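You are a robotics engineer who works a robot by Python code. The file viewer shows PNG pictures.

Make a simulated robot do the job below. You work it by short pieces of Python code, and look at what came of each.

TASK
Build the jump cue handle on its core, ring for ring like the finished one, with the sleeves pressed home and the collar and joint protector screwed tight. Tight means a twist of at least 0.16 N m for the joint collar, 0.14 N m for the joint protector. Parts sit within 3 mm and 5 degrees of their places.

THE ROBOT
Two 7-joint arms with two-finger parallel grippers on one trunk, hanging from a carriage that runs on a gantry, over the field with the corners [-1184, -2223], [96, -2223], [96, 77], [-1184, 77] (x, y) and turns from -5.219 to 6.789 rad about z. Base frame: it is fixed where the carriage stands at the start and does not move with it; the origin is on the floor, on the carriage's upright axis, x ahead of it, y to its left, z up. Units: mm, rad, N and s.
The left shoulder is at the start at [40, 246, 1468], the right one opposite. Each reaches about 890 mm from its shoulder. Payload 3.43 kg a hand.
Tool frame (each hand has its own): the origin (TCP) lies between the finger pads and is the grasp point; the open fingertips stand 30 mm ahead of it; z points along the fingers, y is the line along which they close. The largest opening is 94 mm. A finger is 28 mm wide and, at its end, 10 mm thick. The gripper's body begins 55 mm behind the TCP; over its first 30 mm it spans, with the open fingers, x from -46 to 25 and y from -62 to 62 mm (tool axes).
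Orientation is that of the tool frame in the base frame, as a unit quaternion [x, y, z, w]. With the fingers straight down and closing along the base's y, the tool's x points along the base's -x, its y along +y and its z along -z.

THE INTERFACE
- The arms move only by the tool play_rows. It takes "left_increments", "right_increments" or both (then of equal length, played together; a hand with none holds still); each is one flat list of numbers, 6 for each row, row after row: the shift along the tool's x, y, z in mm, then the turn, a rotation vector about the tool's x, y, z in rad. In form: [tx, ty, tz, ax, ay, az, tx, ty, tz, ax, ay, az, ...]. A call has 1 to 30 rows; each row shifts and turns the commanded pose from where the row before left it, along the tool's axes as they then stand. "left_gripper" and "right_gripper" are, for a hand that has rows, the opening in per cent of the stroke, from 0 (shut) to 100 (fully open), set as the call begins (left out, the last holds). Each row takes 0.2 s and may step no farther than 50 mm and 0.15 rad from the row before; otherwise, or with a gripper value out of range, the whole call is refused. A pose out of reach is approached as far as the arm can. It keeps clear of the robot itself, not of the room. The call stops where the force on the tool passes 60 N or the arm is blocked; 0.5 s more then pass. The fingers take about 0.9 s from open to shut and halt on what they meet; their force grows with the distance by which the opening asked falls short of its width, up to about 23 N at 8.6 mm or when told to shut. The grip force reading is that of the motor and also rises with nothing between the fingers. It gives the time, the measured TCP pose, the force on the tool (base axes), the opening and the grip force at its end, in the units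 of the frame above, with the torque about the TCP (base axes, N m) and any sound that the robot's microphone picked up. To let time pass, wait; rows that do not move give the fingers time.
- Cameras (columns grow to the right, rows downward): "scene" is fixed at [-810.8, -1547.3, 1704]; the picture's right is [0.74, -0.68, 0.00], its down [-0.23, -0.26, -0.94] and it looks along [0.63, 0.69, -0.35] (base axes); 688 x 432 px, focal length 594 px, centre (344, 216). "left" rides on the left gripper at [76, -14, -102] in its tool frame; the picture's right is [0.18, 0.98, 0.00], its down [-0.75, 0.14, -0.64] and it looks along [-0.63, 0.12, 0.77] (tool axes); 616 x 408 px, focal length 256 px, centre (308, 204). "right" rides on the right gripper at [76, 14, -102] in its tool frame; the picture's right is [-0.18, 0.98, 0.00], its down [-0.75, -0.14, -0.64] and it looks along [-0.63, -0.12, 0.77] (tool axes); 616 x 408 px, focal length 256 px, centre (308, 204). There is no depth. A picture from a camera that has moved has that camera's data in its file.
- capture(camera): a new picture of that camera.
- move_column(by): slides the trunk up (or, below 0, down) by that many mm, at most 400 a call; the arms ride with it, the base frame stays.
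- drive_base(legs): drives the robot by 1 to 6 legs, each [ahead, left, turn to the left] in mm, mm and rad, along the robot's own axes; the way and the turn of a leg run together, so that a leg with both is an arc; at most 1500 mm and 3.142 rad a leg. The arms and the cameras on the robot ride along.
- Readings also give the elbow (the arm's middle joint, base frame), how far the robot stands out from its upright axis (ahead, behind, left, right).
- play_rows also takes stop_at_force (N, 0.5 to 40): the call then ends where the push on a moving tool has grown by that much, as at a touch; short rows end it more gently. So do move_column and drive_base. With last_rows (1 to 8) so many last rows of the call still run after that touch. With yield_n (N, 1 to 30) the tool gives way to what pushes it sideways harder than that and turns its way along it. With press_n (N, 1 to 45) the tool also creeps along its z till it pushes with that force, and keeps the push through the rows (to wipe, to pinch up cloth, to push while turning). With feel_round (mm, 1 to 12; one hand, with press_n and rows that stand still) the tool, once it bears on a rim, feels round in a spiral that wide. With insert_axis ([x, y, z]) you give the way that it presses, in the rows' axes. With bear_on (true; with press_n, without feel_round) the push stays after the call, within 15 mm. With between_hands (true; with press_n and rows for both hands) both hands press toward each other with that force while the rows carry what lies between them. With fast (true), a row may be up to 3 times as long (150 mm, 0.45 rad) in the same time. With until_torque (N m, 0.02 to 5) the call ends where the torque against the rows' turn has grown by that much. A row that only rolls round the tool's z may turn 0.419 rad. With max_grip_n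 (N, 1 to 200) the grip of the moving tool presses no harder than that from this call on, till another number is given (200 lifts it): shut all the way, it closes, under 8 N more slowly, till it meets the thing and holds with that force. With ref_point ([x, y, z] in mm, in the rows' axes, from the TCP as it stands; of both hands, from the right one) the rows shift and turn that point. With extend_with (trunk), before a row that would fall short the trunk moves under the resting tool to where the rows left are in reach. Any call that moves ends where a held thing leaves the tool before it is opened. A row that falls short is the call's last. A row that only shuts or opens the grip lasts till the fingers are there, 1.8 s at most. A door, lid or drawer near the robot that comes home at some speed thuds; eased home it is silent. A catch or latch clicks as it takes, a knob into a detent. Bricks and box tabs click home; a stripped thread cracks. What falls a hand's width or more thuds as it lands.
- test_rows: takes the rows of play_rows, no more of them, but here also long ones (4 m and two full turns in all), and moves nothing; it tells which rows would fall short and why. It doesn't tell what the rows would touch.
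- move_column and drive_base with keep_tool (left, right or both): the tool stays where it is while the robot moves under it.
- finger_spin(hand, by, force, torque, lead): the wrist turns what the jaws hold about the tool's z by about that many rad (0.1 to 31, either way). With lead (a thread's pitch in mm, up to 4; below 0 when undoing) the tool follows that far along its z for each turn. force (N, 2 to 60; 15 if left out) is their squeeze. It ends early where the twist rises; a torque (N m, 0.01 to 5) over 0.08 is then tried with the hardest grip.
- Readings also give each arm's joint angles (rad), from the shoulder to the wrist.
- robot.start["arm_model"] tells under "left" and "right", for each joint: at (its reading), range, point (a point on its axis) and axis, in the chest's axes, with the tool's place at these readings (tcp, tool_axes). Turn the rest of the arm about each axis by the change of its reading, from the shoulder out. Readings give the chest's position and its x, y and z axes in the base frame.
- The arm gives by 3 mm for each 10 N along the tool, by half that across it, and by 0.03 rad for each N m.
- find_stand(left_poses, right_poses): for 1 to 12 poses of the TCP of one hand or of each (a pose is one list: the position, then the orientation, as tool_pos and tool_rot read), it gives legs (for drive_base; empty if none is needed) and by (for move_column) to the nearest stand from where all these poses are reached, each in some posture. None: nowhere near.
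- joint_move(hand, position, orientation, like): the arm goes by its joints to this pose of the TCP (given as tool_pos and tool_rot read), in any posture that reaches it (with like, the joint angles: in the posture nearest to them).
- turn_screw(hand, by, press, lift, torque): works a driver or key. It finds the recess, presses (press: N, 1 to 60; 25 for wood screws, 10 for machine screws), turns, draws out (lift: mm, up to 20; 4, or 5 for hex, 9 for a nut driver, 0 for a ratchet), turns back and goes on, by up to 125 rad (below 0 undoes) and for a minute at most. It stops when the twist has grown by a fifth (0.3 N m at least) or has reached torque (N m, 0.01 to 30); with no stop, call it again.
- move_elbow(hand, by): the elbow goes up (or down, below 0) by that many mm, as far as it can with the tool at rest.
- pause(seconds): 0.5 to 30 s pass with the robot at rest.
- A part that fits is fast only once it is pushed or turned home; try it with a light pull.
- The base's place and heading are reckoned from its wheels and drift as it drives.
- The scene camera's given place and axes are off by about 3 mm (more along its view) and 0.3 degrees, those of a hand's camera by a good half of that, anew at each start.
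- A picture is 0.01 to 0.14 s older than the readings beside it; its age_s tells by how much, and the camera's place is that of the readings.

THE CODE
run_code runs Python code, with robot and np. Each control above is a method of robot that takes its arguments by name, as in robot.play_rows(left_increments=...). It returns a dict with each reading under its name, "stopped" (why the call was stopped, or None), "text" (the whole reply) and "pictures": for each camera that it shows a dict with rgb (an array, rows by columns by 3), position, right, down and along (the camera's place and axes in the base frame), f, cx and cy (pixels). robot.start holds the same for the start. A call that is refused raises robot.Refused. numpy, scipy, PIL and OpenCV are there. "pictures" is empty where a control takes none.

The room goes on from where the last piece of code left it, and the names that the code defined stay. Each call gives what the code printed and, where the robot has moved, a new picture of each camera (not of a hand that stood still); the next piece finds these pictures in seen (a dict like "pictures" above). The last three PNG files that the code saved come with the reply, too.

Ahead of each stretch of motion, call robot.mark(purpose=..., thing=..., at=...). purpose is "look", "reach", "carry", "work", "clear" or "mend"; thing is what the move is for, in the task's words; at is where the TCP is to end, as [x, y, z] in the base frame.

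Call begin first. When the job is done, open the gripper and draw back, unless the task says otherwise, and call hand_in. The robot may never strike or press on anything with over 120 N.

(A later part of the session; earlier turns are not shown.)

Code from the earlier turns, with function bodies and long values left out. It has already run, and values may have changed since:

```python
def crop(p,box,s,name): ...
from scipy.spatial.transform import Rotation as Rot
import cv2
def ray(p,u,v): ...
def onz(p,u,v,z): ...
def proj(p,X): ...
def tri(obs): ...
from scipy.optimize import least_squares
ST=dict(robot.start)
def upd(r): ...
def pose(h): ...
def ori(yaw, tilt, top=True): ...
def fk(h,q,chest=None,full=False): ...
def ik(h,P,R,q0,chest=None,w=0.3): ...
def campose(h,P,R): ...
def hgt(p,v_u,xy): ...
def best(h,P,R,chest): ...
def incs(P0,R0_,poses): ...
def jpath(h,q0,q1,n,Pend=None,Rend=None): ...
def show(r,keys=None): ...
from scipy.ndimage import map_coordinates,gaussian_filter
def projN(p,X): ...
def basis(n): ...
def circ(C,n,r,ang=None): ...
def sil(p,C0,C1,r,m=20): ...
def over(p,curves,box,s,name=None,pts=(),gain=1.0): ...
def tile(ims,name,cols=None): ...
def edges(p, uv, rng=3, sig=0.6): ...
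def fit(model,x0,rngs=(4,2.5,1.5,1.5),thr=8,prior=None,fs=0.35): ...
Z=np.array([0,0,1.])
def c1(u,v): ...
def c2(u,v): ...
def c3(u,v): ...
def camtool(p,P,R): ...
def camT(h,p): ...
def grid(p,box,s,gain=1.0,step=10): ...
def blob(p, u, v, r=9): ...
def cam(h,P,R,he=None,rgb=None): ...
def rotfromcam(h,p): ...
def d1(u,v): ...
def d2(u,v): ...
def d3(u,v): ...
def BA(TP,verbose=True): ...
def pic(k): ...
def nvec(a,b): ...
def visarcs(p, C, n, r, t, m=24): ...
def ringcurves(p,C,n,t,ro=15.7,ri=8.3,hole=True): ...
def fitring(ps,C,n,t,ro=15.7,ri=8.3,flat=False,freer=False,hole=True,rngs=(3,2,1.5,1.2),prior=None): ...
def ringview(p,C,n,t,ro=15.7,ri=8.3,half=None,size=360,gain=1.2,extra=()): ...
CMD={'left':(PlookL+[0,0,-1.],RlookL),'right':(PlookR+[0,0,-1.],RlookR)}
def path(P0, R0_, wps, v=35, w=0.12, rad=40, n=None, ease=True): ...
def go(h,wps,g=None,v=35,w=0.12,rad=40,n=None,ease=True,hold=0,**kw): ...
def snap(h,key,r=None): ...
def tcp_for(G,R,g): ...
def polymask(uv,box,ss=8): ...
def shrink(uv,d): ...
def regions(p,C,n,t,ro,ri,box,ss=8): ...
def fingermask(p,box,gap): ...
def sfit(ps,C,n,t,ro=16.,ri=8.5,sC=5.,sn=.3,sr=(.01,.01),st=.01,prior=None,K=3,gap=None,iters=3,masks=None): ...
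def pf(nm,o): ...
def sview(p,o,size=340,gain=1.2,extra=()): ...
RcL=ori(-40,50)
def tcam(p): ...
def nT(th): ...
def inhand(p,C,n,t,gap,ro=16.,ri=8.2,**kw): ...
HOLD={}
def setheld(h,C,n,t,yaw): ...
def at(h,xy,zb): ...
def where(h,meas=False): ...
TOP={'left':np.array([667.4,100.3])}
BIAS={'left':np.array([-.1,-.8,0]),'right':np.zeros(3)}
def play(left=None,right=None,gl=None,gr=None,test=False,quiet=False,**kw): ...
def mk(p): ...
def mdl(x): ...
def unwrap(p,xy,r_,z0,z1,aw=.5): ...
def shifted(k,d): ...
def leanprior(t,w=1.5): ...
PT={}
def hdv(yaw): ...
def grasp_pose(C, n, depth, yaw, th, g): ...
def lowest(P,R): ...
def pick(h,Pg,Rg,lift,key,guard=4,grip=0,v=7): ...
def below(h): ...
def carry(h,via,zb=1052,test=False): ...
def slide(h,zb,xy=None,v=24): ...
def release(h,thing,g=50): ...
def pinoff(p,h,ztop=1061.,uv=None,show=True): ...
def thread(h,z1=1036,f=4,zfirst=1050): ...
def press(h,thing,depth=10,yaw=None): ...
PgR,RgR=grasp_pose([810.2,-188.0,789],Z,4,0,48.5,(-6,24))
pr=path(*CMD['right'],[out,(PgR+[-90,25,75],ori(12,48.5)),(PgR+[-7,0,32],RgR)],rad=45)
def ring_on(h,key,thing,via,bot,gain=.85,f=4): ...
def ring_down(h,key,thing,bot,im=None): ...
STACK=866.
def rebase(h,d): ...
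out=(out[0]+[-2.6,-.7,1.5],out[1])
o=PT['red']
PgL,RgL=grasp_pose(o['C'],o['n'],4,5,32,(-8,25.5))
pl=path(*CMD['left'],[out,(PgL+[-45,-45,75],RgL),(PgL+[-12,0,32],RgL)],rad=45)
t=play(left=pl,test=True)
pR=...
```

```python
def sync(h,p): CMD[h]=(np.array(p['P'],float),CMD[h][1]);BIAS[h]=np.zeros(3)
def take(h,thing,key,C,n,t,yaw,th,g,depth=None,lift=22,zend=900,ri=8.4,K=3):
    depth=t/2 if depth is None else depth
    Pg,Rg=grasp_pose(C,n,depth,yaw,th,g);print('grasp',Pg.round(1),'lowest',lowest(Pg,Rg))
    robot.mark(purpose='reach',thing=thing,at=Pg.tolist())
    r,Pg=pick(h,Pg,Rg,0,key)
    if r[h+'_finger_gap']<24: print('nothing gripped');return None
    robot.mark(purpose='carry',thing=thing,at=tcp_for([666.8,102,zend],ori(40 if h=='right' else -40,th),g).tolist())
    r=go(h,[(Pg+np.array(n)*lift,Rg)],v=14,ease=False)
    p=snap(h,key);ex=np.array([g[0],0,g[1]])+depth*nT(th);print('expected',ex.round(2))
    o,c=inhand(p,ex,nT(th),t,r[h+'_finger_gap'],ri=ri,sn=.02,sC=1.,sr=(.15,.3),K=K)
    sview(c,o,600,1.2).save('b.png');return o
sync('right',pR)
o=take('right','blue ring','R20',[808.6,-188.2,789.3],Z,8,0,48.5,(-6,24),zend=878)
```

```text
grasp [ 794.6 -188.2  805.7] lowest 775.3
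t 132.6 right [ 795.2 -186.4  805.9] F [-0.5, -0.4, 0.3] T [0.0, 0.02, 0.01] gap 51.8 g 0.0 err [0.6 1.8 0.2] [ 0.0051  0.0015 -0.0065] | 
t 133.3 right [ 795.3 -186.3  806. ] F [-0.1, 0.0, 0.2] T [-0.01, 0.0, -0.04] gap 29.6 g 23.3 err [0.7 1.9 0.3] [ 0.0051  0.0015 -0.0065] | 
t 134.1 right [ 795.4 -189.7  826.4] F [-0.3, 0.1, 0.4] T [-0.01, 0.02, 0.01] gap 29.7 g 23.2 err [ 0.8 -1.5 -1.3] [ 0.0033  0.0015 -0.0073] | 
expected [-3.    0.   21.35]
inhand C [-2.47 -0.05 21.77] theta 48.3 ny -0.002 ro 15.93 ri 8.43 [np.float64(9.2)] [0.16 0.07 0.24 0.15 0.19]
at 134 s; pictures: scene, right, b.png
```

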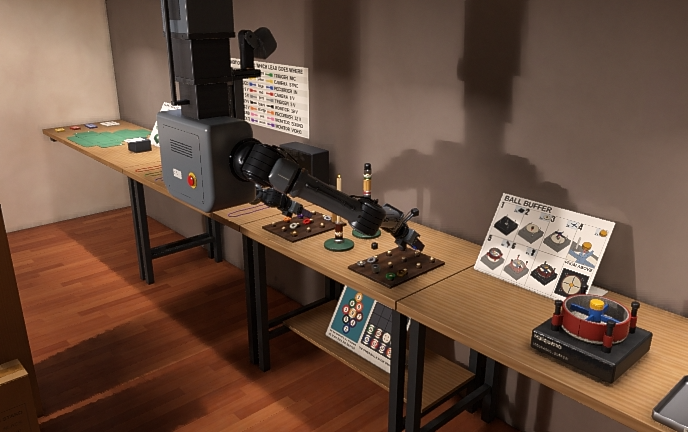

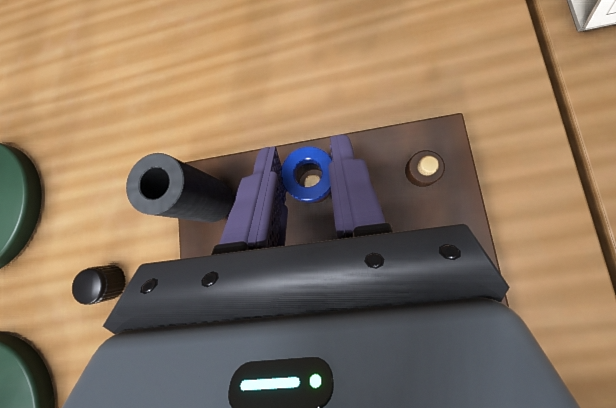

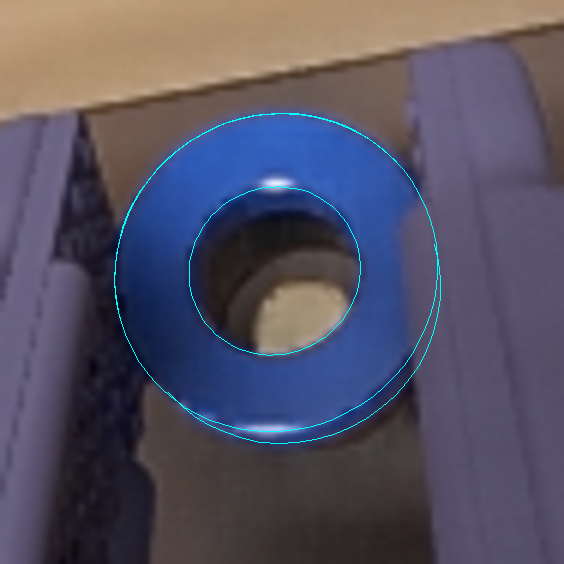

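```python
def pinoff(p,h,ztop=1061.,uv=None,show=True):
    H=HOLD[h];Ct=p['P']+p['R'].apply(H['C']);nw=p['R'].apply(H['n']);Cb=Ct-nw*H['t'];ex=projN(p,np.r_[Ct[:2],ztop]) if uv is None else np.array(uv,float)
    rr=3.2*255.6/np.linalg.norm(np.r_[Ct[:2],ztop]-p['position'])
    if uv is None:
        # seed: the brightest yellowish disc inside the bore
        I=p['rgb'].astype(float);sc=gaussian_filter(I[...,0]+I[...,1],2.2);best=None
        for du in np.arange(-7,7.1,1):
            for dv in np.arange(-7,7.1,1):
                q=ex+[du,dv];t=np.linspace(0,2*np.pi,24,endpoint=False);c=np.c_[np.cos(t),np.sin(t)]
                g=lambda P:map_coordinates(I[...,0]+I[...,1],[P[:,1]-.5,P[:,0]-.5],order=1)
                s=np.mean(np.clip(np.abs(g(q+c*(rr-1.6))-g(q+c*(rr+1.6))),0,120))-1.0*np.std(np.r_[g(q+c*(rr-2)),g(q+c*rr*.35)])-.6*np.hypot(du,dv)
                if best is None or s>best[0]: best=(s,q)
        ex=best[1]
    b=blob(p,ex[0],ex[1],rr);X=onz(p,b[0],b[1],ztop);d=(X-Cb)[:2]
    print('pin',b,'offset',d.round(2),'pin at',X[:2].round(2))
    im=over(p,[circ(X,Z,3.2),circ(Ct,nw,8.4),circ(Ct,nw,16),circ(X-Z*17,Z,7.8)],(265,130,350,215),8,gain=1.2);return d,im
for k,h in(('L23p','left'),('R6','right')):
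    pass
def ring_on(h,key,thing,via,gain=.9,f=4,db=(0,0)):
    r=carry(h,via)
    if r['stopped']: return None
    p=snap(h,key+'p');d,im=pinoff(p,h);im.save('a.png');sync(h,p)
    if np.linalg.norm(d)>4: print('large offset');return None
    TOP[h]=where(h)[:2]+gain*d
    r=thread(h,f=f)
    if r['stopped']:
        p=snap(h,key+'s');tile([im,over(p,[],(265,130,350,215),8,gain=1.2)],'a.png');return None
    return ring_down(h,key,thing,TOP[h]+db,im)
TOP['right']=np.array([665.2,103.0]);setheld('right',o['C']*[1,0,1],nT(48.5),8,40);print(below('right'))
out=ring_on('right','R21','blue ring',[(np.array([740,-175,960.]),ori(12,48.5))],db=(.3,-.2))
```

```text
6.089110337833494
t 138.3 right [ 657.    93.2 1078.2] F [0.1, 0.2, 0.8] T [0.01, 0.04, -0.03] gap 29.7 g 23.2 err [ 3.  -0.4  1.9] [ 0.0056  0.0049 -0.0034] | 
pin [306.48 174.26   5.43   5.08  -0.35] offset [-0.82  0.46] pin at [667.35 103.18]
t 139.6 right [ 656.4   93.5 1070. ] F [-1.3, -0.6, -0.1] T [0.01, 0.05, 0.03] gap 29.7 g 22.7 err [ 0.1 -0.1 -0. ] [ 0.0046  0.0046 -0.0059] | stopped in row 4 (right hand): the force on the tool changed by as much as was asked; the commanded pose now lies on the row's line, as far along as the tool got
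  bottom at [ 667.5   103.05 1045.73] [ 667.59  102.98 1045.72]
at 140 s; pictures: scene, right, a.png
```

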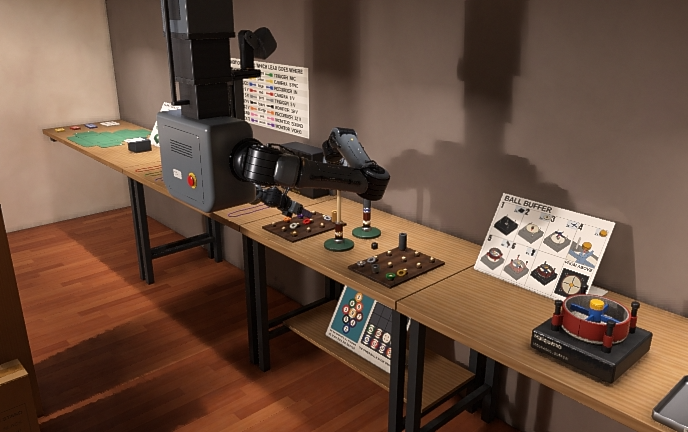

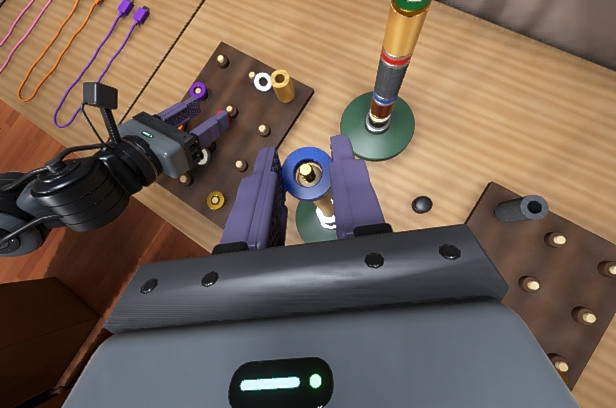

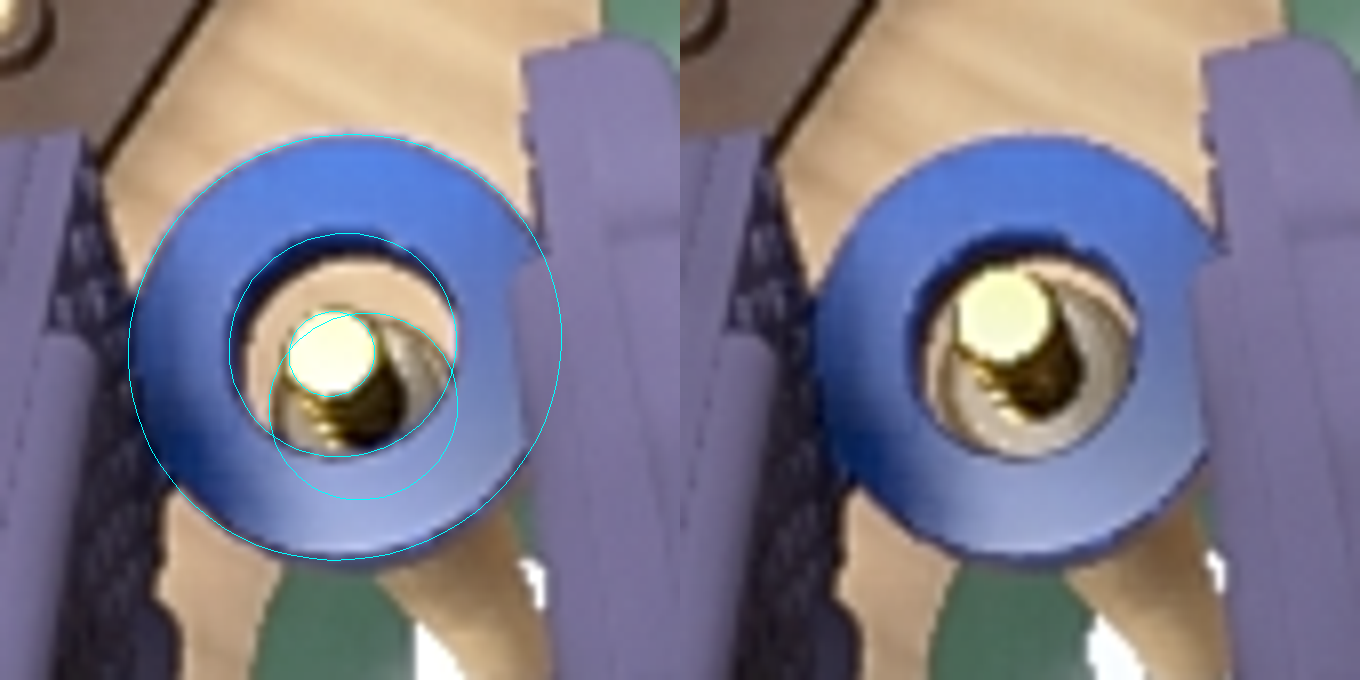

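```python
p=pic('R21s');d,im=pinoff(p,'right',ztop=1062.3)
TOP['right']=TOP['right']+[-.65,-.45]
r=play(right=[at('right',TOP['right'],z) for z in(1046.5,1045,1042,1039,1036)],stop_at_force=7);print(where('right'),where('right',1))
if not r['stopped']: out=ring_down('right','R22','blue ring',TOP['right']+[.2,-.1],im)
```

```text
pin [305.34 169.38   6.06   5.93   0.71] offset [-0.14 -0.06] pin at [667.44 102.96]
t 141.0 right [ 656.1   92.3 1060.8] F [-0.9, 0.2, -0.1] T [-0.03, 0.04, -0.03] gap 29.7 g 23.0 err [ 0.5 -0.9  0.5] [ 0.0046  0.0046 -0.0059] | 
[ 666.85  102.6  1036.  ] [ 667.29  101.78 1036.52]
t 143.2 right [654.3  92.8 898.7] F [1.7, -2.5, -0.3] T [-0.03, -0.07, -0.04] gap 29.7 g 23.2 err [-1.5 -0.3 -0.2] [ 0.0022  0.0037 -0.005 ] | 
  bottom at [667.05 102.5  874.59] [665.5  102.23 874.4 ]
t 143.9 right [653.3  94.  898.8] F [1.0, -0.2, -0.2] T [-0.03, -0.01, 0.01] gap 51.8 g 0.1 err [-2.5  0.9 -0.1] [ 0.0031  0.004  -0.0025] |
at 144 s; pictures: scene, right, a.png
```

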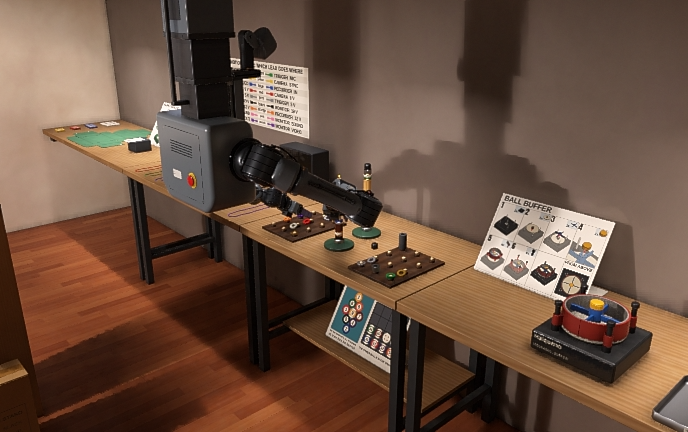

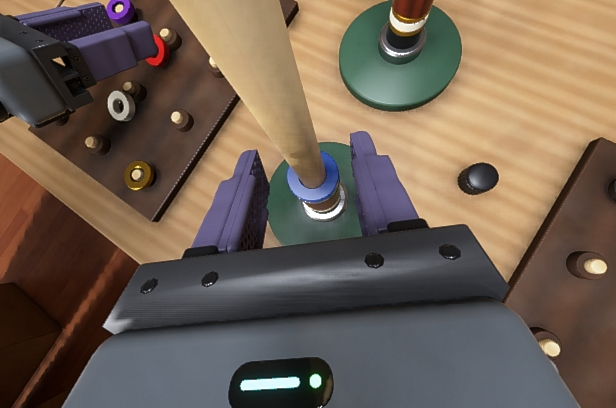

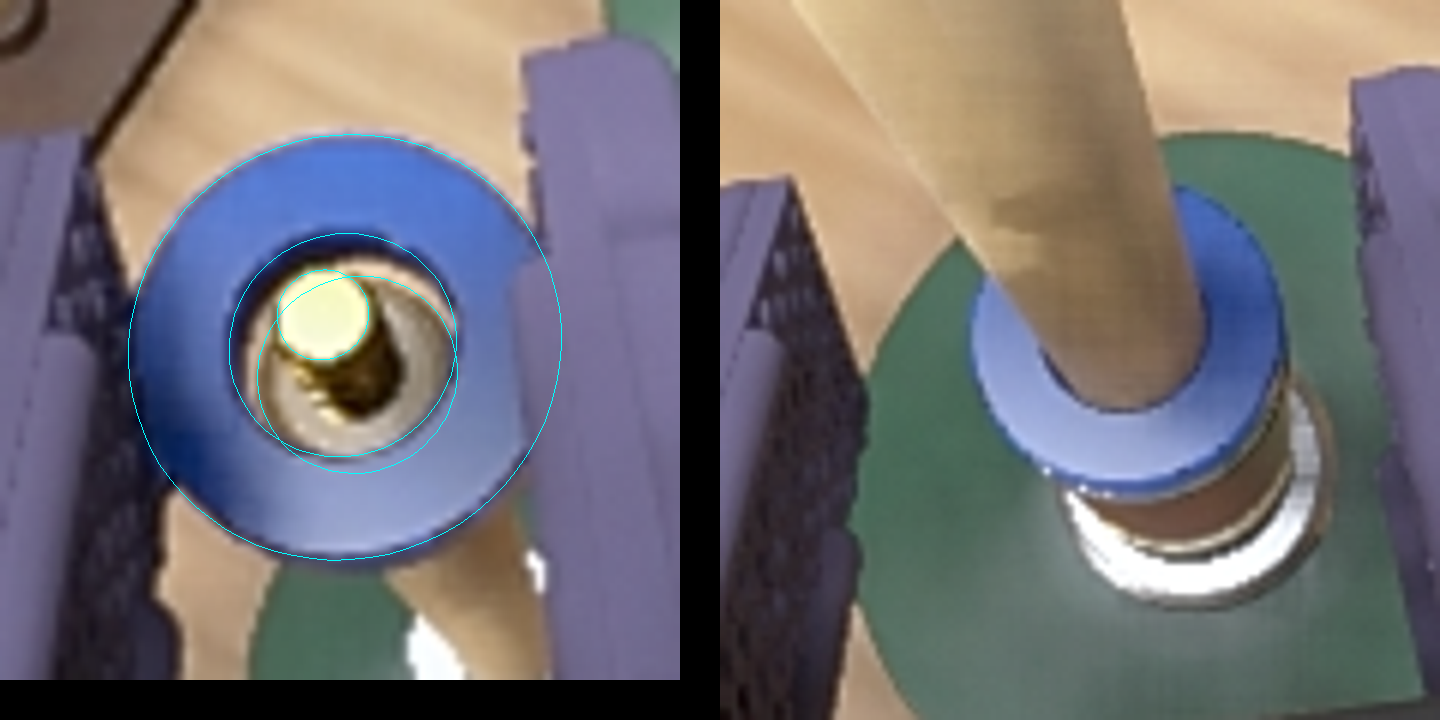

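```python
STACK=874.
def reach(h,thing,key,out,via,C,n,t,yaw,th,g,pre=(-6,0,32),depth=None,gap=55,flat=True,K=3,ri=8.3):
    depth=t/2 if depth is None else depth
    Pg,Rg=grasp_pose(C,n,depth,yaw,th,g);print('grasp',Pg.round(1),'lowest',lowest(Pg,Rg),'body edge',(Pg+Rg.apply([-46,0,-55])).round(1))
    hd=hdv(yaw);P1=Pg+hd*pre[0]+Z*pre[2]
    wps=([out] if out is not None else [])+[(P1+np.array(v[0],float),Rg if v[1] is None else v[1]) for v in via]+[(P1,Rg)]
    pp=path(*CMD[h],wps,rad=45);tt=play(**{h:pp},test=True)
    if 'every row' not in tt: return None,None
    robot.mark(purpose='reach',thing=thing,at=Pg.tolist())
    r=play(**{h:pp,('gl' if h=='left' else 'gr'):gap});p=snap(h,key);gp=r[h+'_finger_gap'];print('q',r[h+'_joint angles'])
    if flat: o=sfit([p],C,n,t,ri=ri,sC=[3,3,.01],sn=.0001,sr=(.3,.3),gap=[gp],K=K)
    else: o=sfit([p],C,n,t,ri=ri,sn=.02,sr=(.15,.3),gap=[gp],prior=leanprior(t,3),K=K)
    pf(thing,o);sview(p,o,600,1.3).save('a.png');sync(h,p);return o,p
o,pR=reach('right','second silver ring','R23',out,[((-5,60,45),None)],[584.4,-113,786],Z,5,18,48.5,(-6.5,24.5))
```

```text
grasp [ 571.  -117.3  804.6] lowest 774.2 body edge [ 502.9 -139.5  806.6]
test 10 every row is in reach
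t 146.3 right [ 563.4 -120.8  834.5] F [-0.5, -0.2, -0.8] T [0.02, 0.03, 0.02] gap 51.8 g 0.1 err [-1.9 -1.6 -2.1] [ 0.0064  0.0053 -0.0027] | 
q [0.761, 1.038, -1.532, 2.054, 0.024, -0.778, -1.819]
second silver ring [ 584.25 -115.6   786.  ] [0. 0. 1.] tilt 0.0 t 5.00 ro 15.96 ri 8.45 [np.float64(9.5)] [0.02 0.02 0.   0.   0.  ]
at 146 s; pictures: scene, right, a.png
```

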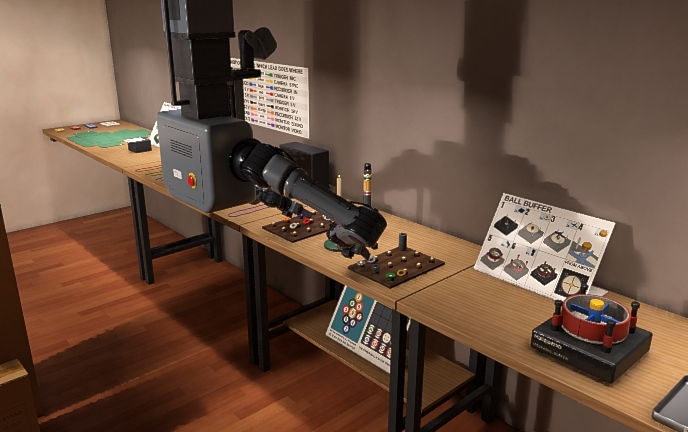

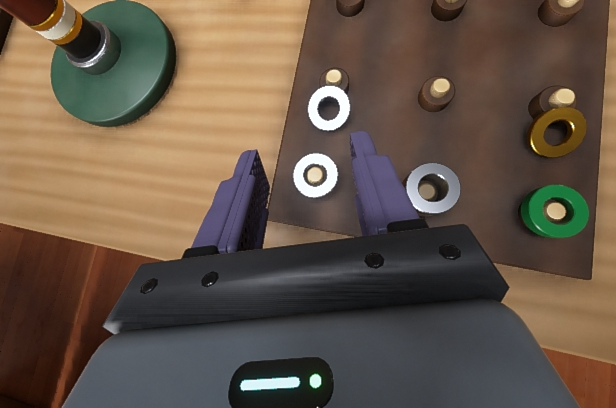

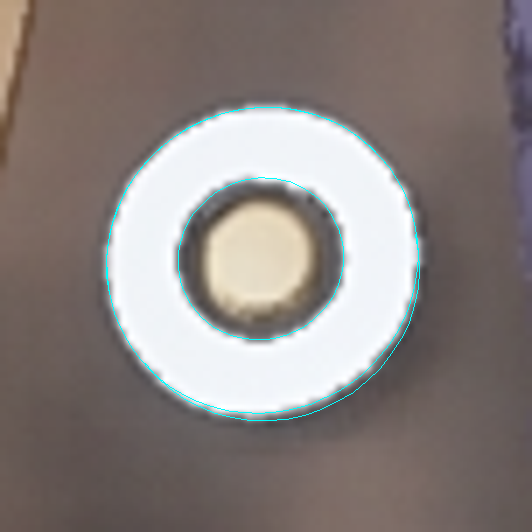

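```python
ZPIN={'left':1061.5,'right':1063.3}
def ring_on(h,key,thing,via,gain=.9,f=6,db=(0,0)):
    r=carry(h,via)
    if r['stopped']: return None
    p=snap(h,key+'p');d,im=pinoff(p,h,ZPIN[h]);im.save('a.png');sync(h,p)
    if np.linalg.norm(d)>4: print('large offset');return None
    TOP[h]=where(h)[:2]+gain*d
    r=thread(h,f=f)
    if r['stopped']:
        p=snap(h,key+'s');tile([im,over(p,[],(265,130,350,215),8,gain=1.2)],'a.png');return None
    return ring_down(h,key,thing,TOP[h]+db,im)
o=take('right','second silver ring','R24',o['C']-[0,0,.7],Z,5,18,48.5,(-6.5,24.5),zend=886)
if o is not None and abs(o['n'][1])<.06:
    TOP['right']=np.array([665.6,102.3]);setheld('right',o['C']*[1,0,1],nT(48.5),5,40);print(below('right'))
    out=ring_on('right','R25','second silver ring',[(np.array([600,-85,1010.]),ori(30,48.5))],db=(1.2,-.8))
```

```text
grasp [ 570.9 -119.9  803.9] lowest 773.5
t 148.0 right [ 570.1 -117.1  803.9] F [-0.1, 0.0, 0.3] T [0.01, -0.02, -0.02] gap 51.8 g 0.0 err [-0.8  2.8 -0. ] [ 0.0035  0.0067 -0.0016] | 
t 149.0 right [ 570.1 -117.   804. ] F [-0.2, 0.3, 1.4] T [0.01, 0.01, 0.0] gap 31.0 g 23.2 err [-0.8  2.9  0.1] [ 0.0035  0.0067 -0.0016] | 
t 149.8 right [ 570.5 -117.9  826.5] F [0.2, 0.1, -0.5] T [0.04, 0.02, 0.01] gap 31.0 g 23.2 err [-0.4  2.   0.6] [ 0.0035  0.0067 -0.0016] | 
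expected [-4.63  0.   22.84]
inhand C [-4.37 -0.15 23.2 ] theta 48.2 ny 0.003 ro 15.98 ri 8.58 [np.float64(15.9)] [0.1  0.03 0.14 0.11 0.11]
6.718155445033385
t 153.7 right [ 657.5   95.1 1078.2] F [-0.6, 0.0, -0.3] T [-0.03, -0.01, 0.03] gap 31.0 g 22.8 err [3.  2.1 2.6] [ 0.0029  0.004  -0.0067] | 
pin [ 3.0946e+02  1.7517e+02  5.4000e+00  5.0000e+00 -2.7000e-01] offset [-0.58 -1.81] pin at [668.01 102.6 ]
t 155.0 right [ 655.8   92.6 1060.1] F [-0.4, 0.5, -0.1] T [0.02, 0.0, -0.02] gap 31.0 g 23.0 err [-1.2 -0.9  0.5] [ 0.0029  0.004  -0.0067] | 
  bottom at [ 668.07  102.78 1036.  ] [ 666.86  101.9  1036.44]
t 157.2 right [655.5  93.4 905. ] F [0.2, -0.3, -0.3] T [0.04, -0.02, 0.0] gap 31.0 g 22.9 err [-2.7  0.7 -1.9] [ 0.0034  0.005  -0.009 ] | 
  bottom at [669.27 101.98 883.22] [666.56 102.69 881.33]
t 157.9 right [655.8  93.1 905. ] F [0.2, 0.0, -0.3] T [-0.03, -0.02, 0.01] gap 52.1 g 0.0 err [-2.4  0.4 -1.9] [ 0.0026  0.003  -0.0001] |
at 158 s; pictures: scene, right, b.png, a.png
```

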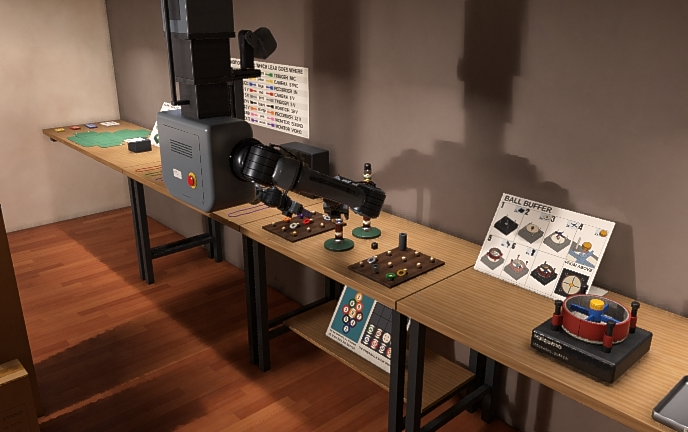

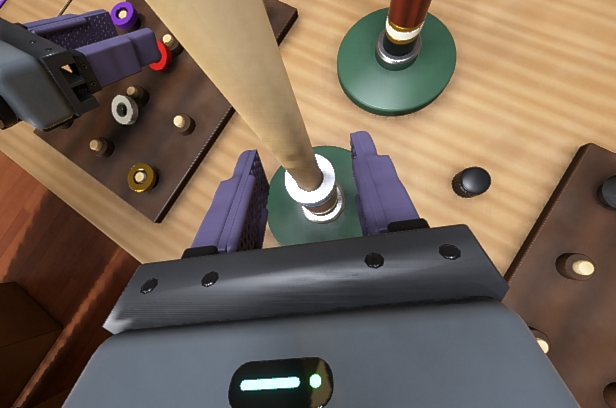

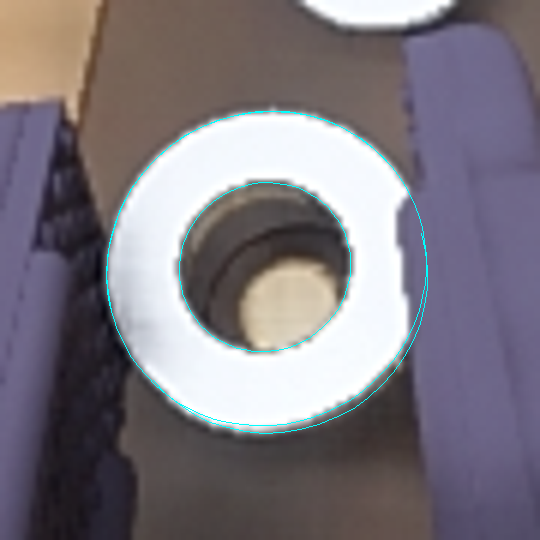

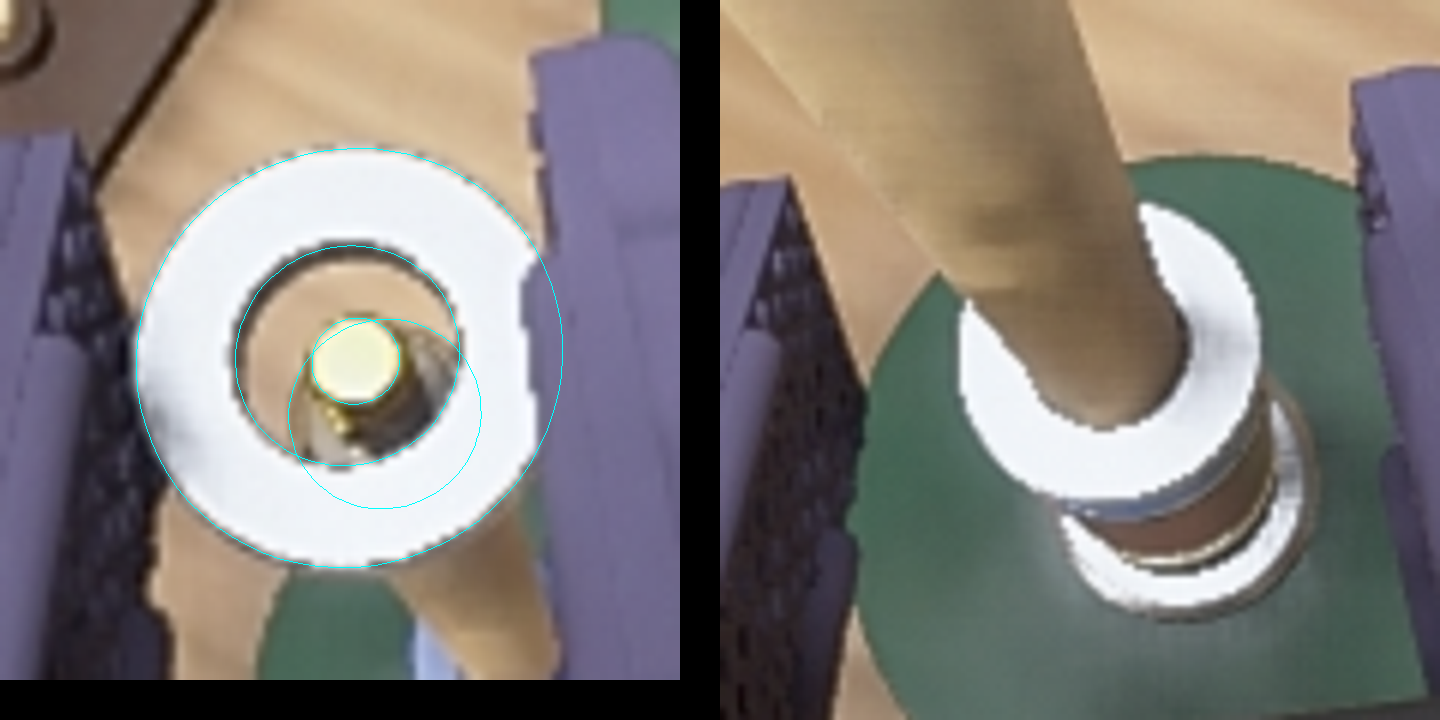

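```python
STACK=879.
for k in('R10','R19'):
    o=sfit([pic(k)],[810,-113,839],Z,58,ri=8.5,sr=(.1,.3),sn=.01,sC=[3,3,1.5],K=2,gap=[54]);pf('wrap',o)
o,pR=reach('right','wrap sleeve','R26',out,[((-75,25,40),None)],[809.5,-113,839],Z,58,12,50,(-1,20.5),pre=(-14,0,46),depth=13,gap=58,K=2)
```

```text
wrap [ 809.96 -112.4   839.86] [ 0.   -0.01  1.  ] tilt 0.6 t 58.00 ro 15.89 ri 8.26 [np.float64(10.5)] [0.06 0.06 0.08 0.05 0.04]
wrap [ 809.08 -112.19  839.31] [ 0.001 -0.002  1.   ] tilt 0.2 t 58.00 ro 16.09 ri 8.37 [np.float64(8.8)] [0.05 0.08 0.1  0.04 0.04]
grasp [ 794.8 -116.1  839.9] lowest 809.9 body edge [ 724.6 -131.   840.1]
test 12 every row is in reach
t 160.8 right [ 777.3 -118.8  884.3] F [0.6, -0.3, -0.5] T [0.03, 0.02, -0.03] gap 54.8 g 0.0 err [-3.8  0.2 -1.6] [ 0.0056 -0.001  -0.0078] | 
q [1.096, 0.698, -1.468, 1.45, -0.368, -0.576, -1.524]
wrap sleeve [ 808.84 -112.64  839.  ] [0. 0. 1.] tilt 0.0 t 58.00 ro 16.14 ri 8.42 [np.float64(7.5)] [0.03 0.03 0.   0.   0.  ]
at 161 s; pictures: scene, right, a.png
```

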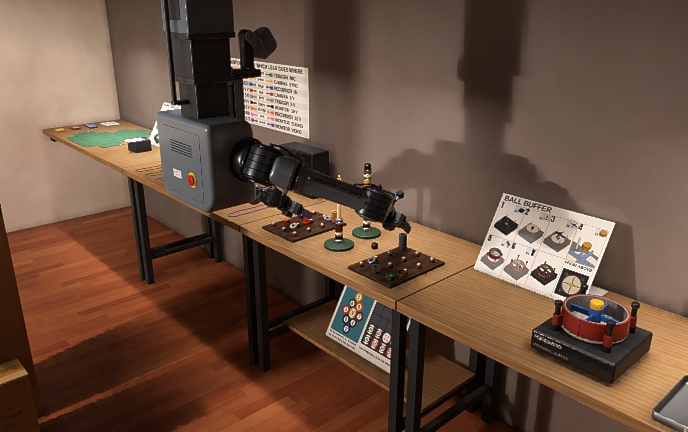

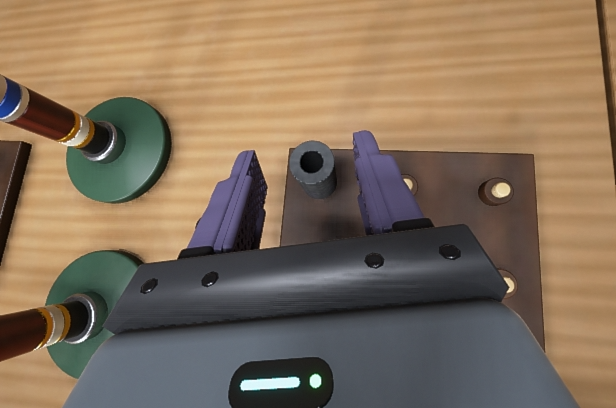

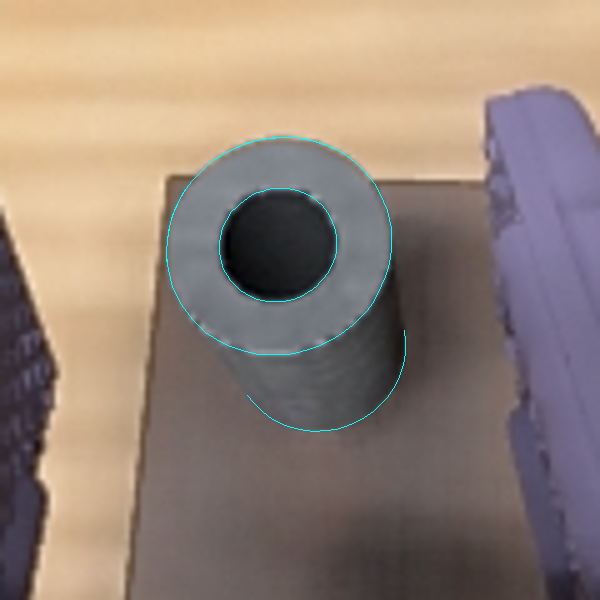

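```python
o=take('right','wrap sleeve','R27',[808.8,-112.6,839.3],Z,58,12,50,(-1,20.5),depth=13,lift=26,zend=924,K=2)
if o is not None:
    TOP['right']=np.array([665.0,101.8]);setheld('right',o['C']*[1,0,1],o['n']*[1,0,1],58,40);print(below('right'))
    r=carry('right',[(np.array([735,-105,1040.]),ori(24,50))])
    p=snap('right','R28');o2,c=inhand(p,o['C'],o['n'],58,r['right_finger_gap'],ri=8.4,sn=.02,sC=1.,sr=(.15,.3),K=2);sview(c,o2,600,1.3).save('a.png')
    print(where('right'),where('right',1))
```

```text
grasp [ 794.1 -115.7  840.2] lowest 810.2
t 163.1 right [ 794.  -116.2  837.6] F [0.1, 0.8, 0.4] T [-0.02, 0.0, -0.02] gap 54.8 g 0.1 err [-0.1 -0.5 -2.6] [ 0.0048 -0.0011 -0.006 ] | 
t 164.1 right [ 794.  -116.3  837.5] F [0.3, -0.7, 0.1] T [0.03, 0.07, 0.0] gap 30.8 g 22.7 err [-0.1 -0.6 -2.7] [ 0.0058 -0.001  -0.0034] | 
t 164.8 right [ 794.  -115.8  865.4] F [-0.1, 0.0, -0.9] T [0.0, -0.02, 0.01] gap 30.8 g 23.6 err [-0.1 -0.1 -0.8] [ 0.0074 -0.0008 -0.007 ] | 
expected [ 8.96  0.   12.14]
inhand C [ 9.16 -0.13 12.28] theta 47.2 ny 0.042 ro 15.97 ri 8.42 [np.float64(6.9)] [0.08 0.03 0.12 0.04 0.03]
-28.960190223700817
t 168.7 right [ 654.7   91.9 1110.6] F [0.2, -1.1, -0.6] T [-0.02, 0.0, -0.02] gap 30.8 g 23.0 err [ 1.4 -0.1 -1. ] [ 0.0093  0.0005 -0.0057] | 
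inhand C [ 9.28 -0.12 12.13] theta 47.3 ny 0.042 ro 15.99 ri 8.40 [np.float64(9.3)] [0.1  0.03 0.16 0.04 0.03]
[ 665.   101.8 1052. ] [ 666.4   102.18 1051.08]
at 169 s; pictures: scene, right, b.png, a.png
```

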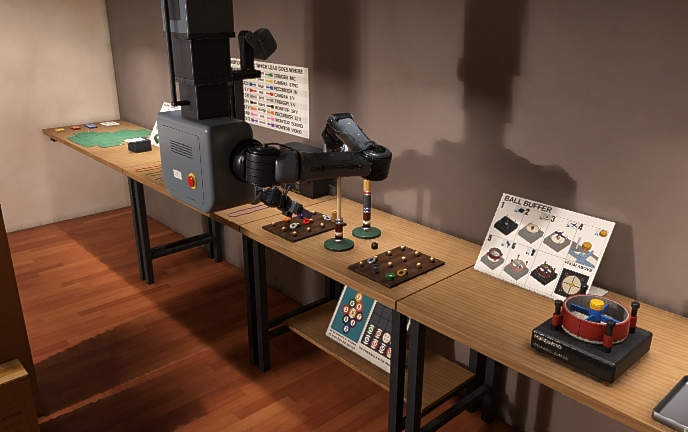

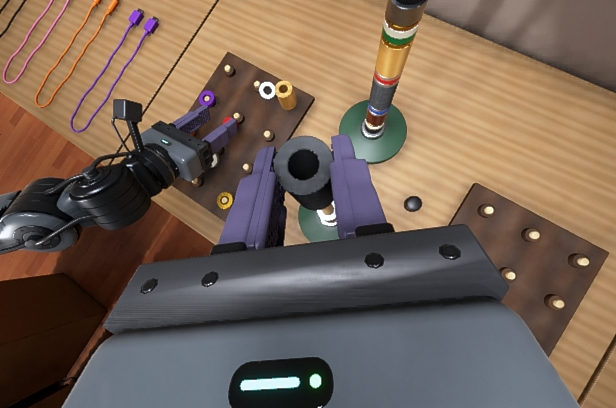

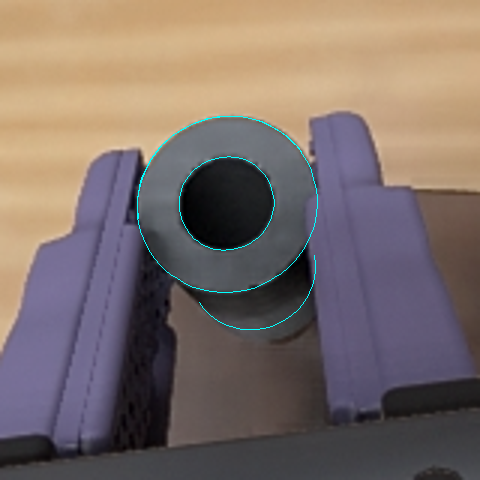

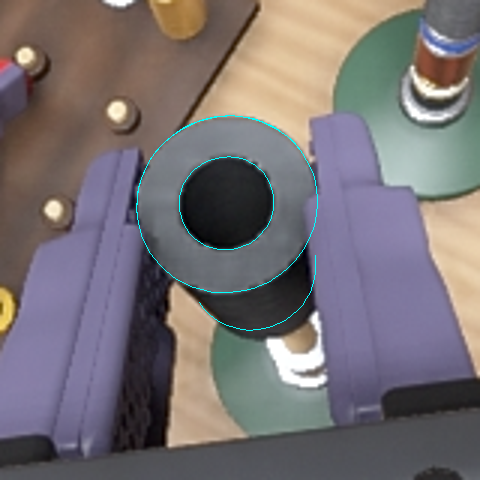

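```python
def sleevefit(p,o,th0,t,show=True):
    c=tcam(p);C=o['C']
    def nn(x): v=nT(x[0])+[0,x[1],0];return v/np.linalg.norm(v)
    def mdl(x):
        n=nn(x);a,b,_=basis(n);v=c['position']-C;an=np.arctan2(v@b,v@a)
        arc=circ(C-n*t,n,16-.3,an+np.linspace(-1.3,1.3,40));uv=projN(c,arc)
        fm=cv2.dilate((fingermask(c,np.array([0,0,616,408]),ST[p['h']+'_finger_gap'])>.05).astype(np.uint8),np.ones((5,5),np.uint8))
        if 'keep' not in mdl.__dict__: mdl.keep=fm[uv[:,1].astype(int),uv[:,0].astype(int)]==0
        return [(c,arc[mdl.keep])]
    x,res,obs=fit(mdl,[th0,0.],rngs=(3,2,1.5),prior=lambda x:[(x[1])*30]);print('theta %.2f ny %.4f res %.2f'%(x[0],x[1],res))
    n=nn(x);im=over(c,[mdl(x)[0][1],circ(C,n,16)]+sil(c,C,C-n*t,16),(265,130,350,225),8,pts=obs[0][0],gain=1.6);return n,im
n,im=sleevefit(p,o2,50,58);n2,im2=sleevefit(pic('R27'),o,50,58);tile([im,im2],'a.png')
```

```text
theta 50.63 ny 0.0019 res 0.12
theta 50.71 ny 0.0003 res 0.04
at 169 s; pictures: a.png
```

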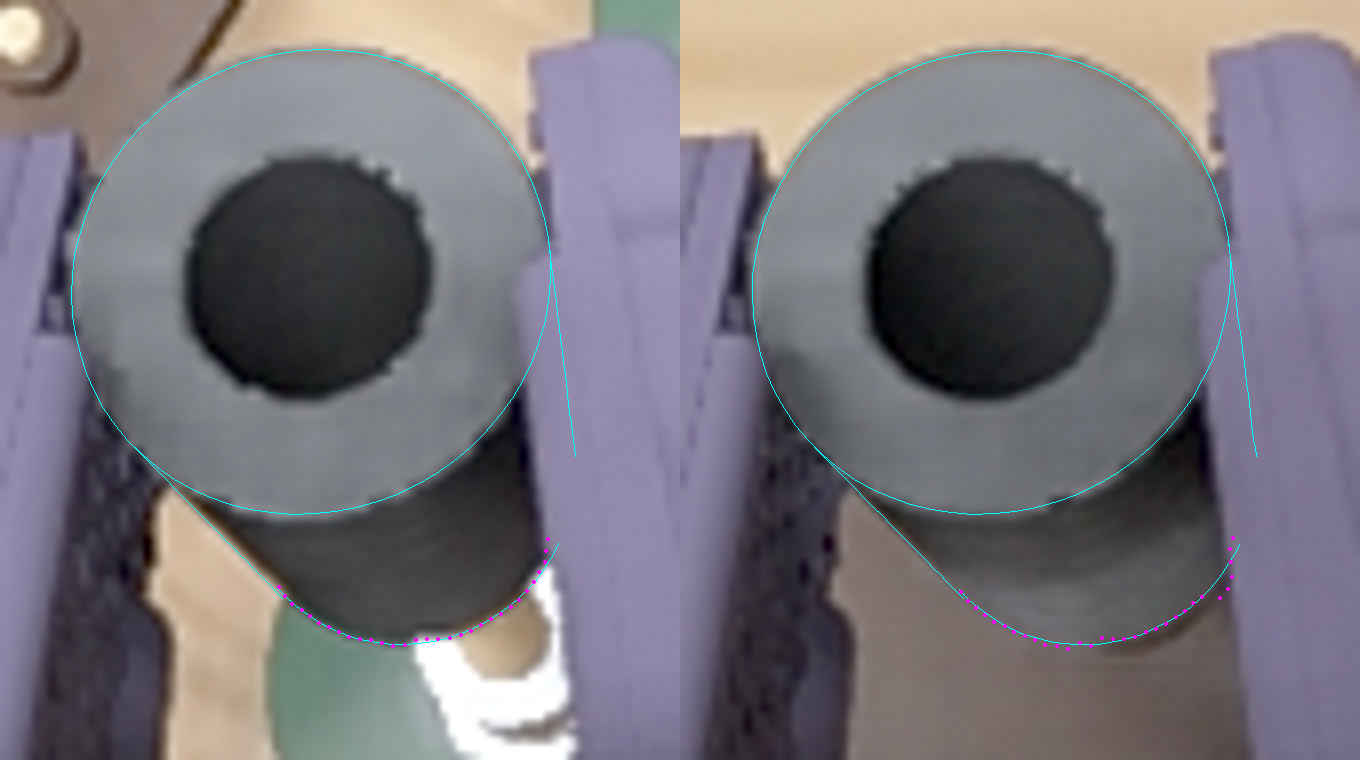

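```python
def track(pa,pb,X,half=8):
    # patch of the horizontal plane through X, compared between two pictures; returns X's pixel in pb
    d=np.linalg.norm(X-pa['position'])/255.6*.6;s=np.arange(-half*2,half*2+1)*d;gx,gy=np.meshgrid(s,s);G=X+np.stack([gx,gy,0*gx],-1)
    def smp(p,off=(0,0)):
        uv=projN(p,G)+np.array(off)-.5
        if 'gray' not in p: p['gray']=gaussian_filter(p['rgb'].astype(float).mean(2),.8)
        v=map_coordinates(p['gray'],[uv[...,1],uv[...,0]],order=1,mode='nearest');w=np.exp(-(gx**2+gy**2)/(2*(half*d)**2));v=v-(v*w).sum()/w.sum();v=v*np.sqrt(w);return v/np.linalg.norm(v)
    A=smp(pa);c=[(np.sum((smp(pb,(a,b))-A)**2),a,b) for a in range(-4,5) for b in range(-4,5)];_,a,b=min(c)
    s=least_squares(lambda o:(smp(pb,o)-A).ravel(),[a+.01,b+.01],diff_step=None,x_scale=1,jac='3-point');return projN(pb,X)+s.x,2*s.cost
def locate(pa,pb,pts,edgemodel=None):
    ob=[];fm=cv2.dilate((fingermask(tcam(pb)|{'P':np.zeros(3)},np.array([0,0,616,408]),31)>.05).astype(np.uint8),np.ones((15,15),np.uint8))
    for X in pts:
        X=np.array(X,float);ua,ub=projN(pa,X),projN(pb,X)
        if min(ua.min(),ub.min())<9 or max(ua[0],ub[0])>607 or max(ua[1],ub[1])>330 or fm[int(ub[1]),int(ub[0])]:continue
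        uv,c=track(pa,pb,X)
        if c<.15: ob.append((X,uv))
    Xs=np.array([o[0] for o in ob]);U=np.array([o[1] for o in ob]);h=pb['h']
    mk=lambda x:cam(h,pb['P']+x[:3],Rot.from_rotvec(x[3:]/300)*pb['R'],rgb=pb['rgb'])
    s=least_squares(lambda x:np.r_[((projN(mk(x),Xs)-U)/.15).ravel(),x[:3]/1.2,x[3:]/1.0],np.zeros(6),loss='soft_l1',f_scale=1.5)
    q=mk(s.x);print(len(ob),'points; shift',s.x[:3].round(2),(s.x[3:]/300).round(4),'res',np.median(np.abs(projN(q,Xs)-U)).round(2));return q,Xs
ref=pic('R25p');PTS=[[x,y,789] for x in(583.7,658.8,734.1,809.5) for y in(287.7,362.8,437.8)]+[[x+.6,y,789] for x in(583.7,658.8,734.1,809.5) for y in(-113,-188.3,-263.5)]
PTS+=[[847,250,771],[847,475,771],[847,-76,771],[847,-301,771],[762,-14,783],[810,287.5,827],[809,340,781]]
g=cv2.goodFeaturesToTrack(cv2.cvtColor(ref['rgb'],cv2.COLOR_RGB2GRAY)[:135,:170],14,.05,12)
PTS+=[onz(ref,u+.5,v+.5,765) for u,v in g[:,0] if onz(ref,u,v,765)[1]>560 and onz(ref,u,v,765)[0]>560]
for k in('R21p','R21s','R14','R15','R28'):
    q,Xs=locate(ref,pic(k),PTS);print(k)
    if k=='R21s': print(' bottom',q['P']+q['R'].apply(np.array([-2.47,0,21.77])-8*nT(48.5)))
    if k in('R14','R15'): print(' bottom',q['P']+q['R'].apply(np.array([9.1,-.1,11.9])-34*nT(50.1)),' top',q['P']+q['R'].apply(np.array([9.1,-.1,11.9])))
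    if k=='R21p': print(' pin',onz(q,306.48,174.26,1062.5))
print(' ref pin',onz(ref,309.46,175.17,1062.5))
nW=nT(50.45);CW=np.array([9.25,-.12,12.17]);print('wrap bottom',q['P']+q['R'].apply(CW-58*nW),q['R'].apply(nW),'reading',p['P']+p['R'].apply(CW-58*nW))
```

```text
32 points; shift [-0.29  0.69 -0.38] [-0.0005 -0.0019  0.0003] res 0.12
R21p
 pin [ 666.83090262  103.36159589 1062.5       ]
29 points; shift [-2.76  0.16 -1.21] [-0.0015 -0.0107  0.0029] res 0.23
R21s
 bottom [ 665.05170966  103.17317377 1044.62669255]
18 points; shift [0.91 0.89 0.15] [0.0001 0.0011 0.0006] res 0.11
R14
 bottom [ 668.37345654  103.03696597 1044.39956913]  top [ 668.44278535  102.95064789 1078.39938887]
16 points; shift [0.78 0.3  0.61] [-0.0006  0.0019  0.0005] res 0.1
R15
 bottom [ 668.28137127  103.05432865 1015.11234116]  top [ 668.42013083  103.05017839 1049.11205775]
23 points; shift [ 7.55 -0.86  3.63] [ 0.0009  0.0165 -0.    ] res 0.18
R28
 ref pin [ 668.12883205  102.79976081 1062.5       ]
wrap bottom [ 670.40367058   99.30405927 1054.77613488] [0.05940406 0.02697293 0.99786954] reading [ 663.83966453  100.11098552 1051.28482991]
at 169 s; pictures: none, as the robot has not moved
```

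```python
sync('right',p);Rold=CMD['right'][1];Rerr=p['R']*Rold.inv()
setheld('right',CW*[1,0,1],nW,58,40)
# allow for half of the steady tilt error of the arm
HOLD['right']['R']=Rot.from_rotvec([-.005,-.002,0])*HOLD['right']['R']
TOP['right']=np.array([667.2,102.2]);P1,R1_=at('right',TOP['right'],1050);P0=CMD['right'][0]
r=go('right',[(P1,R1_)],n=3,ease=False);print(where('right'),where('right',1))
e=where('right',1)-where('right');TOP['right']=np.array([667.1,102.35])-.6*e[:2];print(TOP['right'])
r=play(right=[at('right',TOP['right'],z) for z in np.r_[1048,np.arange(1045,984,-4)]],stop_at_force=7);print(where('right'),where('right',1))
p=snap('right','R29');over(p,[],(265,130,350,235),7,'a.png',gain=1.5)
```

```text
t 169.6 right [ 657.2   91.4 1110.4] F [1.0, -1.1, 0.5] T [-0.01, 0.03, 0.01] gap 30.8 g 23.0 err [ 1.7 -1.   1.8] [ 0.0067  0.0072 -0.0064] | 
[ 667.32  101.91 1050.  ] [ 668.66  101.24 1051.74]
[666.296 102.752]
t 173.5 right [ 655.9   91.9 1045.6] F [0.0, 0.9, 0.3] T [0.01, 0.01, 0.02] gap 30.8 g 23.2 err [ 1.3 -1.   2. ] [ 0.0044  0.0082 -0.0069] | 
[666.41 102.46 985.  ] [667.3 101.6 986.9]
at 173 s; pictures: scene, right, a.png
```

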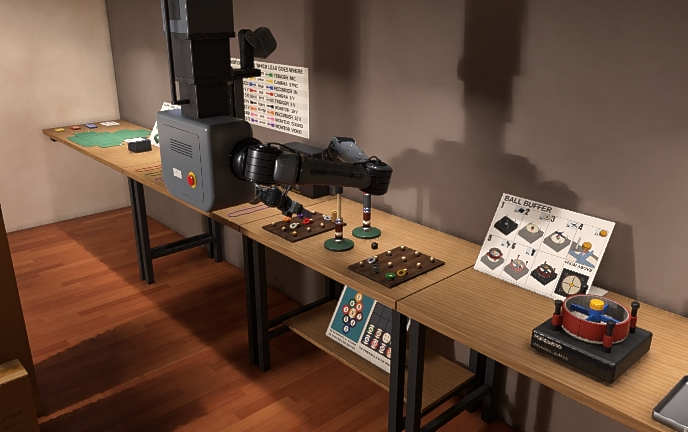

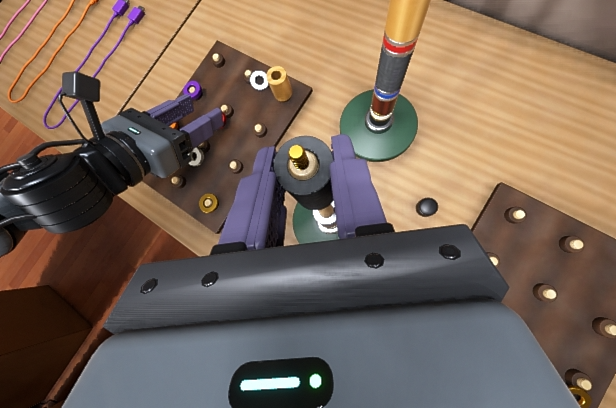

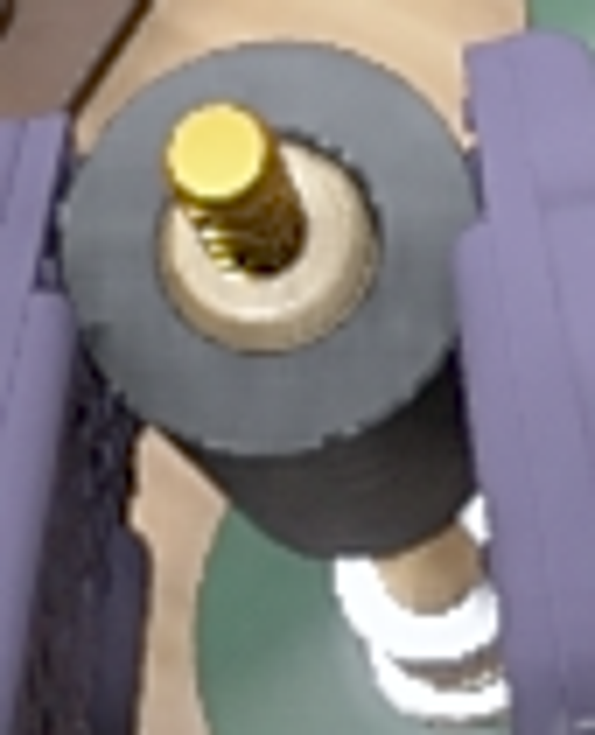

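```python
r=slide('right',897,xy=TOP['right']+[.6,-.1],v=20)
r=go('right',[at('right',TOP['right']+[.7,-.1],870)],v=4,ease=False,stop_at_force=6);print(where('right'),where('right',1))
if r['stopped'] and where('right',1)[2]<892:
    r=press('right','wrap sleeve',11)
p=snap('right','R30');over(p,[],(265,130,350,235),7,'a.png',gain=1.5)
```

```text
t 175.3 right [655.6  92.6 956.5] F [-1.6, -0.9, 0.1] T [-0.03, 0.06, 0.03] gap 30.8 g 23.0 err [ 0.4 -0.2  0.9] [ 0.0041  0.009  -0.0075] | 
  bottom at [667.01 102.36 897.  ] [666.96 102.28 897.79]
t 177.1 right [655.7  92.3 938.8] F [-4.4, -0.7, -1.6] T [0.0, -0.01, 0.02] gap 30.8 g 23.5 err [ 0.4 -0.5  0.9] [ 0.0058  0.0068 -0.0089] | heard: snap / stopped in row 7 (right hand): the force on the tool changed by as much as was asked; the commanded pose now lies on the row's line, as far along as the tool got
[667.08 102.36 879.3 ] [667.2  102.06 880.13]
t 178.4 right [655.5  92.1 938.4] F [-3.9, 0.3, 17.8] T [-0.01, -0.07, 0.02] gap 30.6 g 23.0 err [ 3.   1.6 11.5] [ 0.0155 -0.0039 -0.0063] | 
  pressed: bottom at [667.61 102.45 879.96]
t 179.1 right [655.7  92.4 938.6] F [-1.4, -0.1, -1.9] T [0.15, -0.23, -0.01] gap 30.8 g 22.3 err [ 0.4 -0.4  0.7] [ 0.0071  0.0006 -0.0074] | 
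  eased: bottom at [667.55 102.25 880.02]
at 179 s; pictures: scene, right, a.png
```

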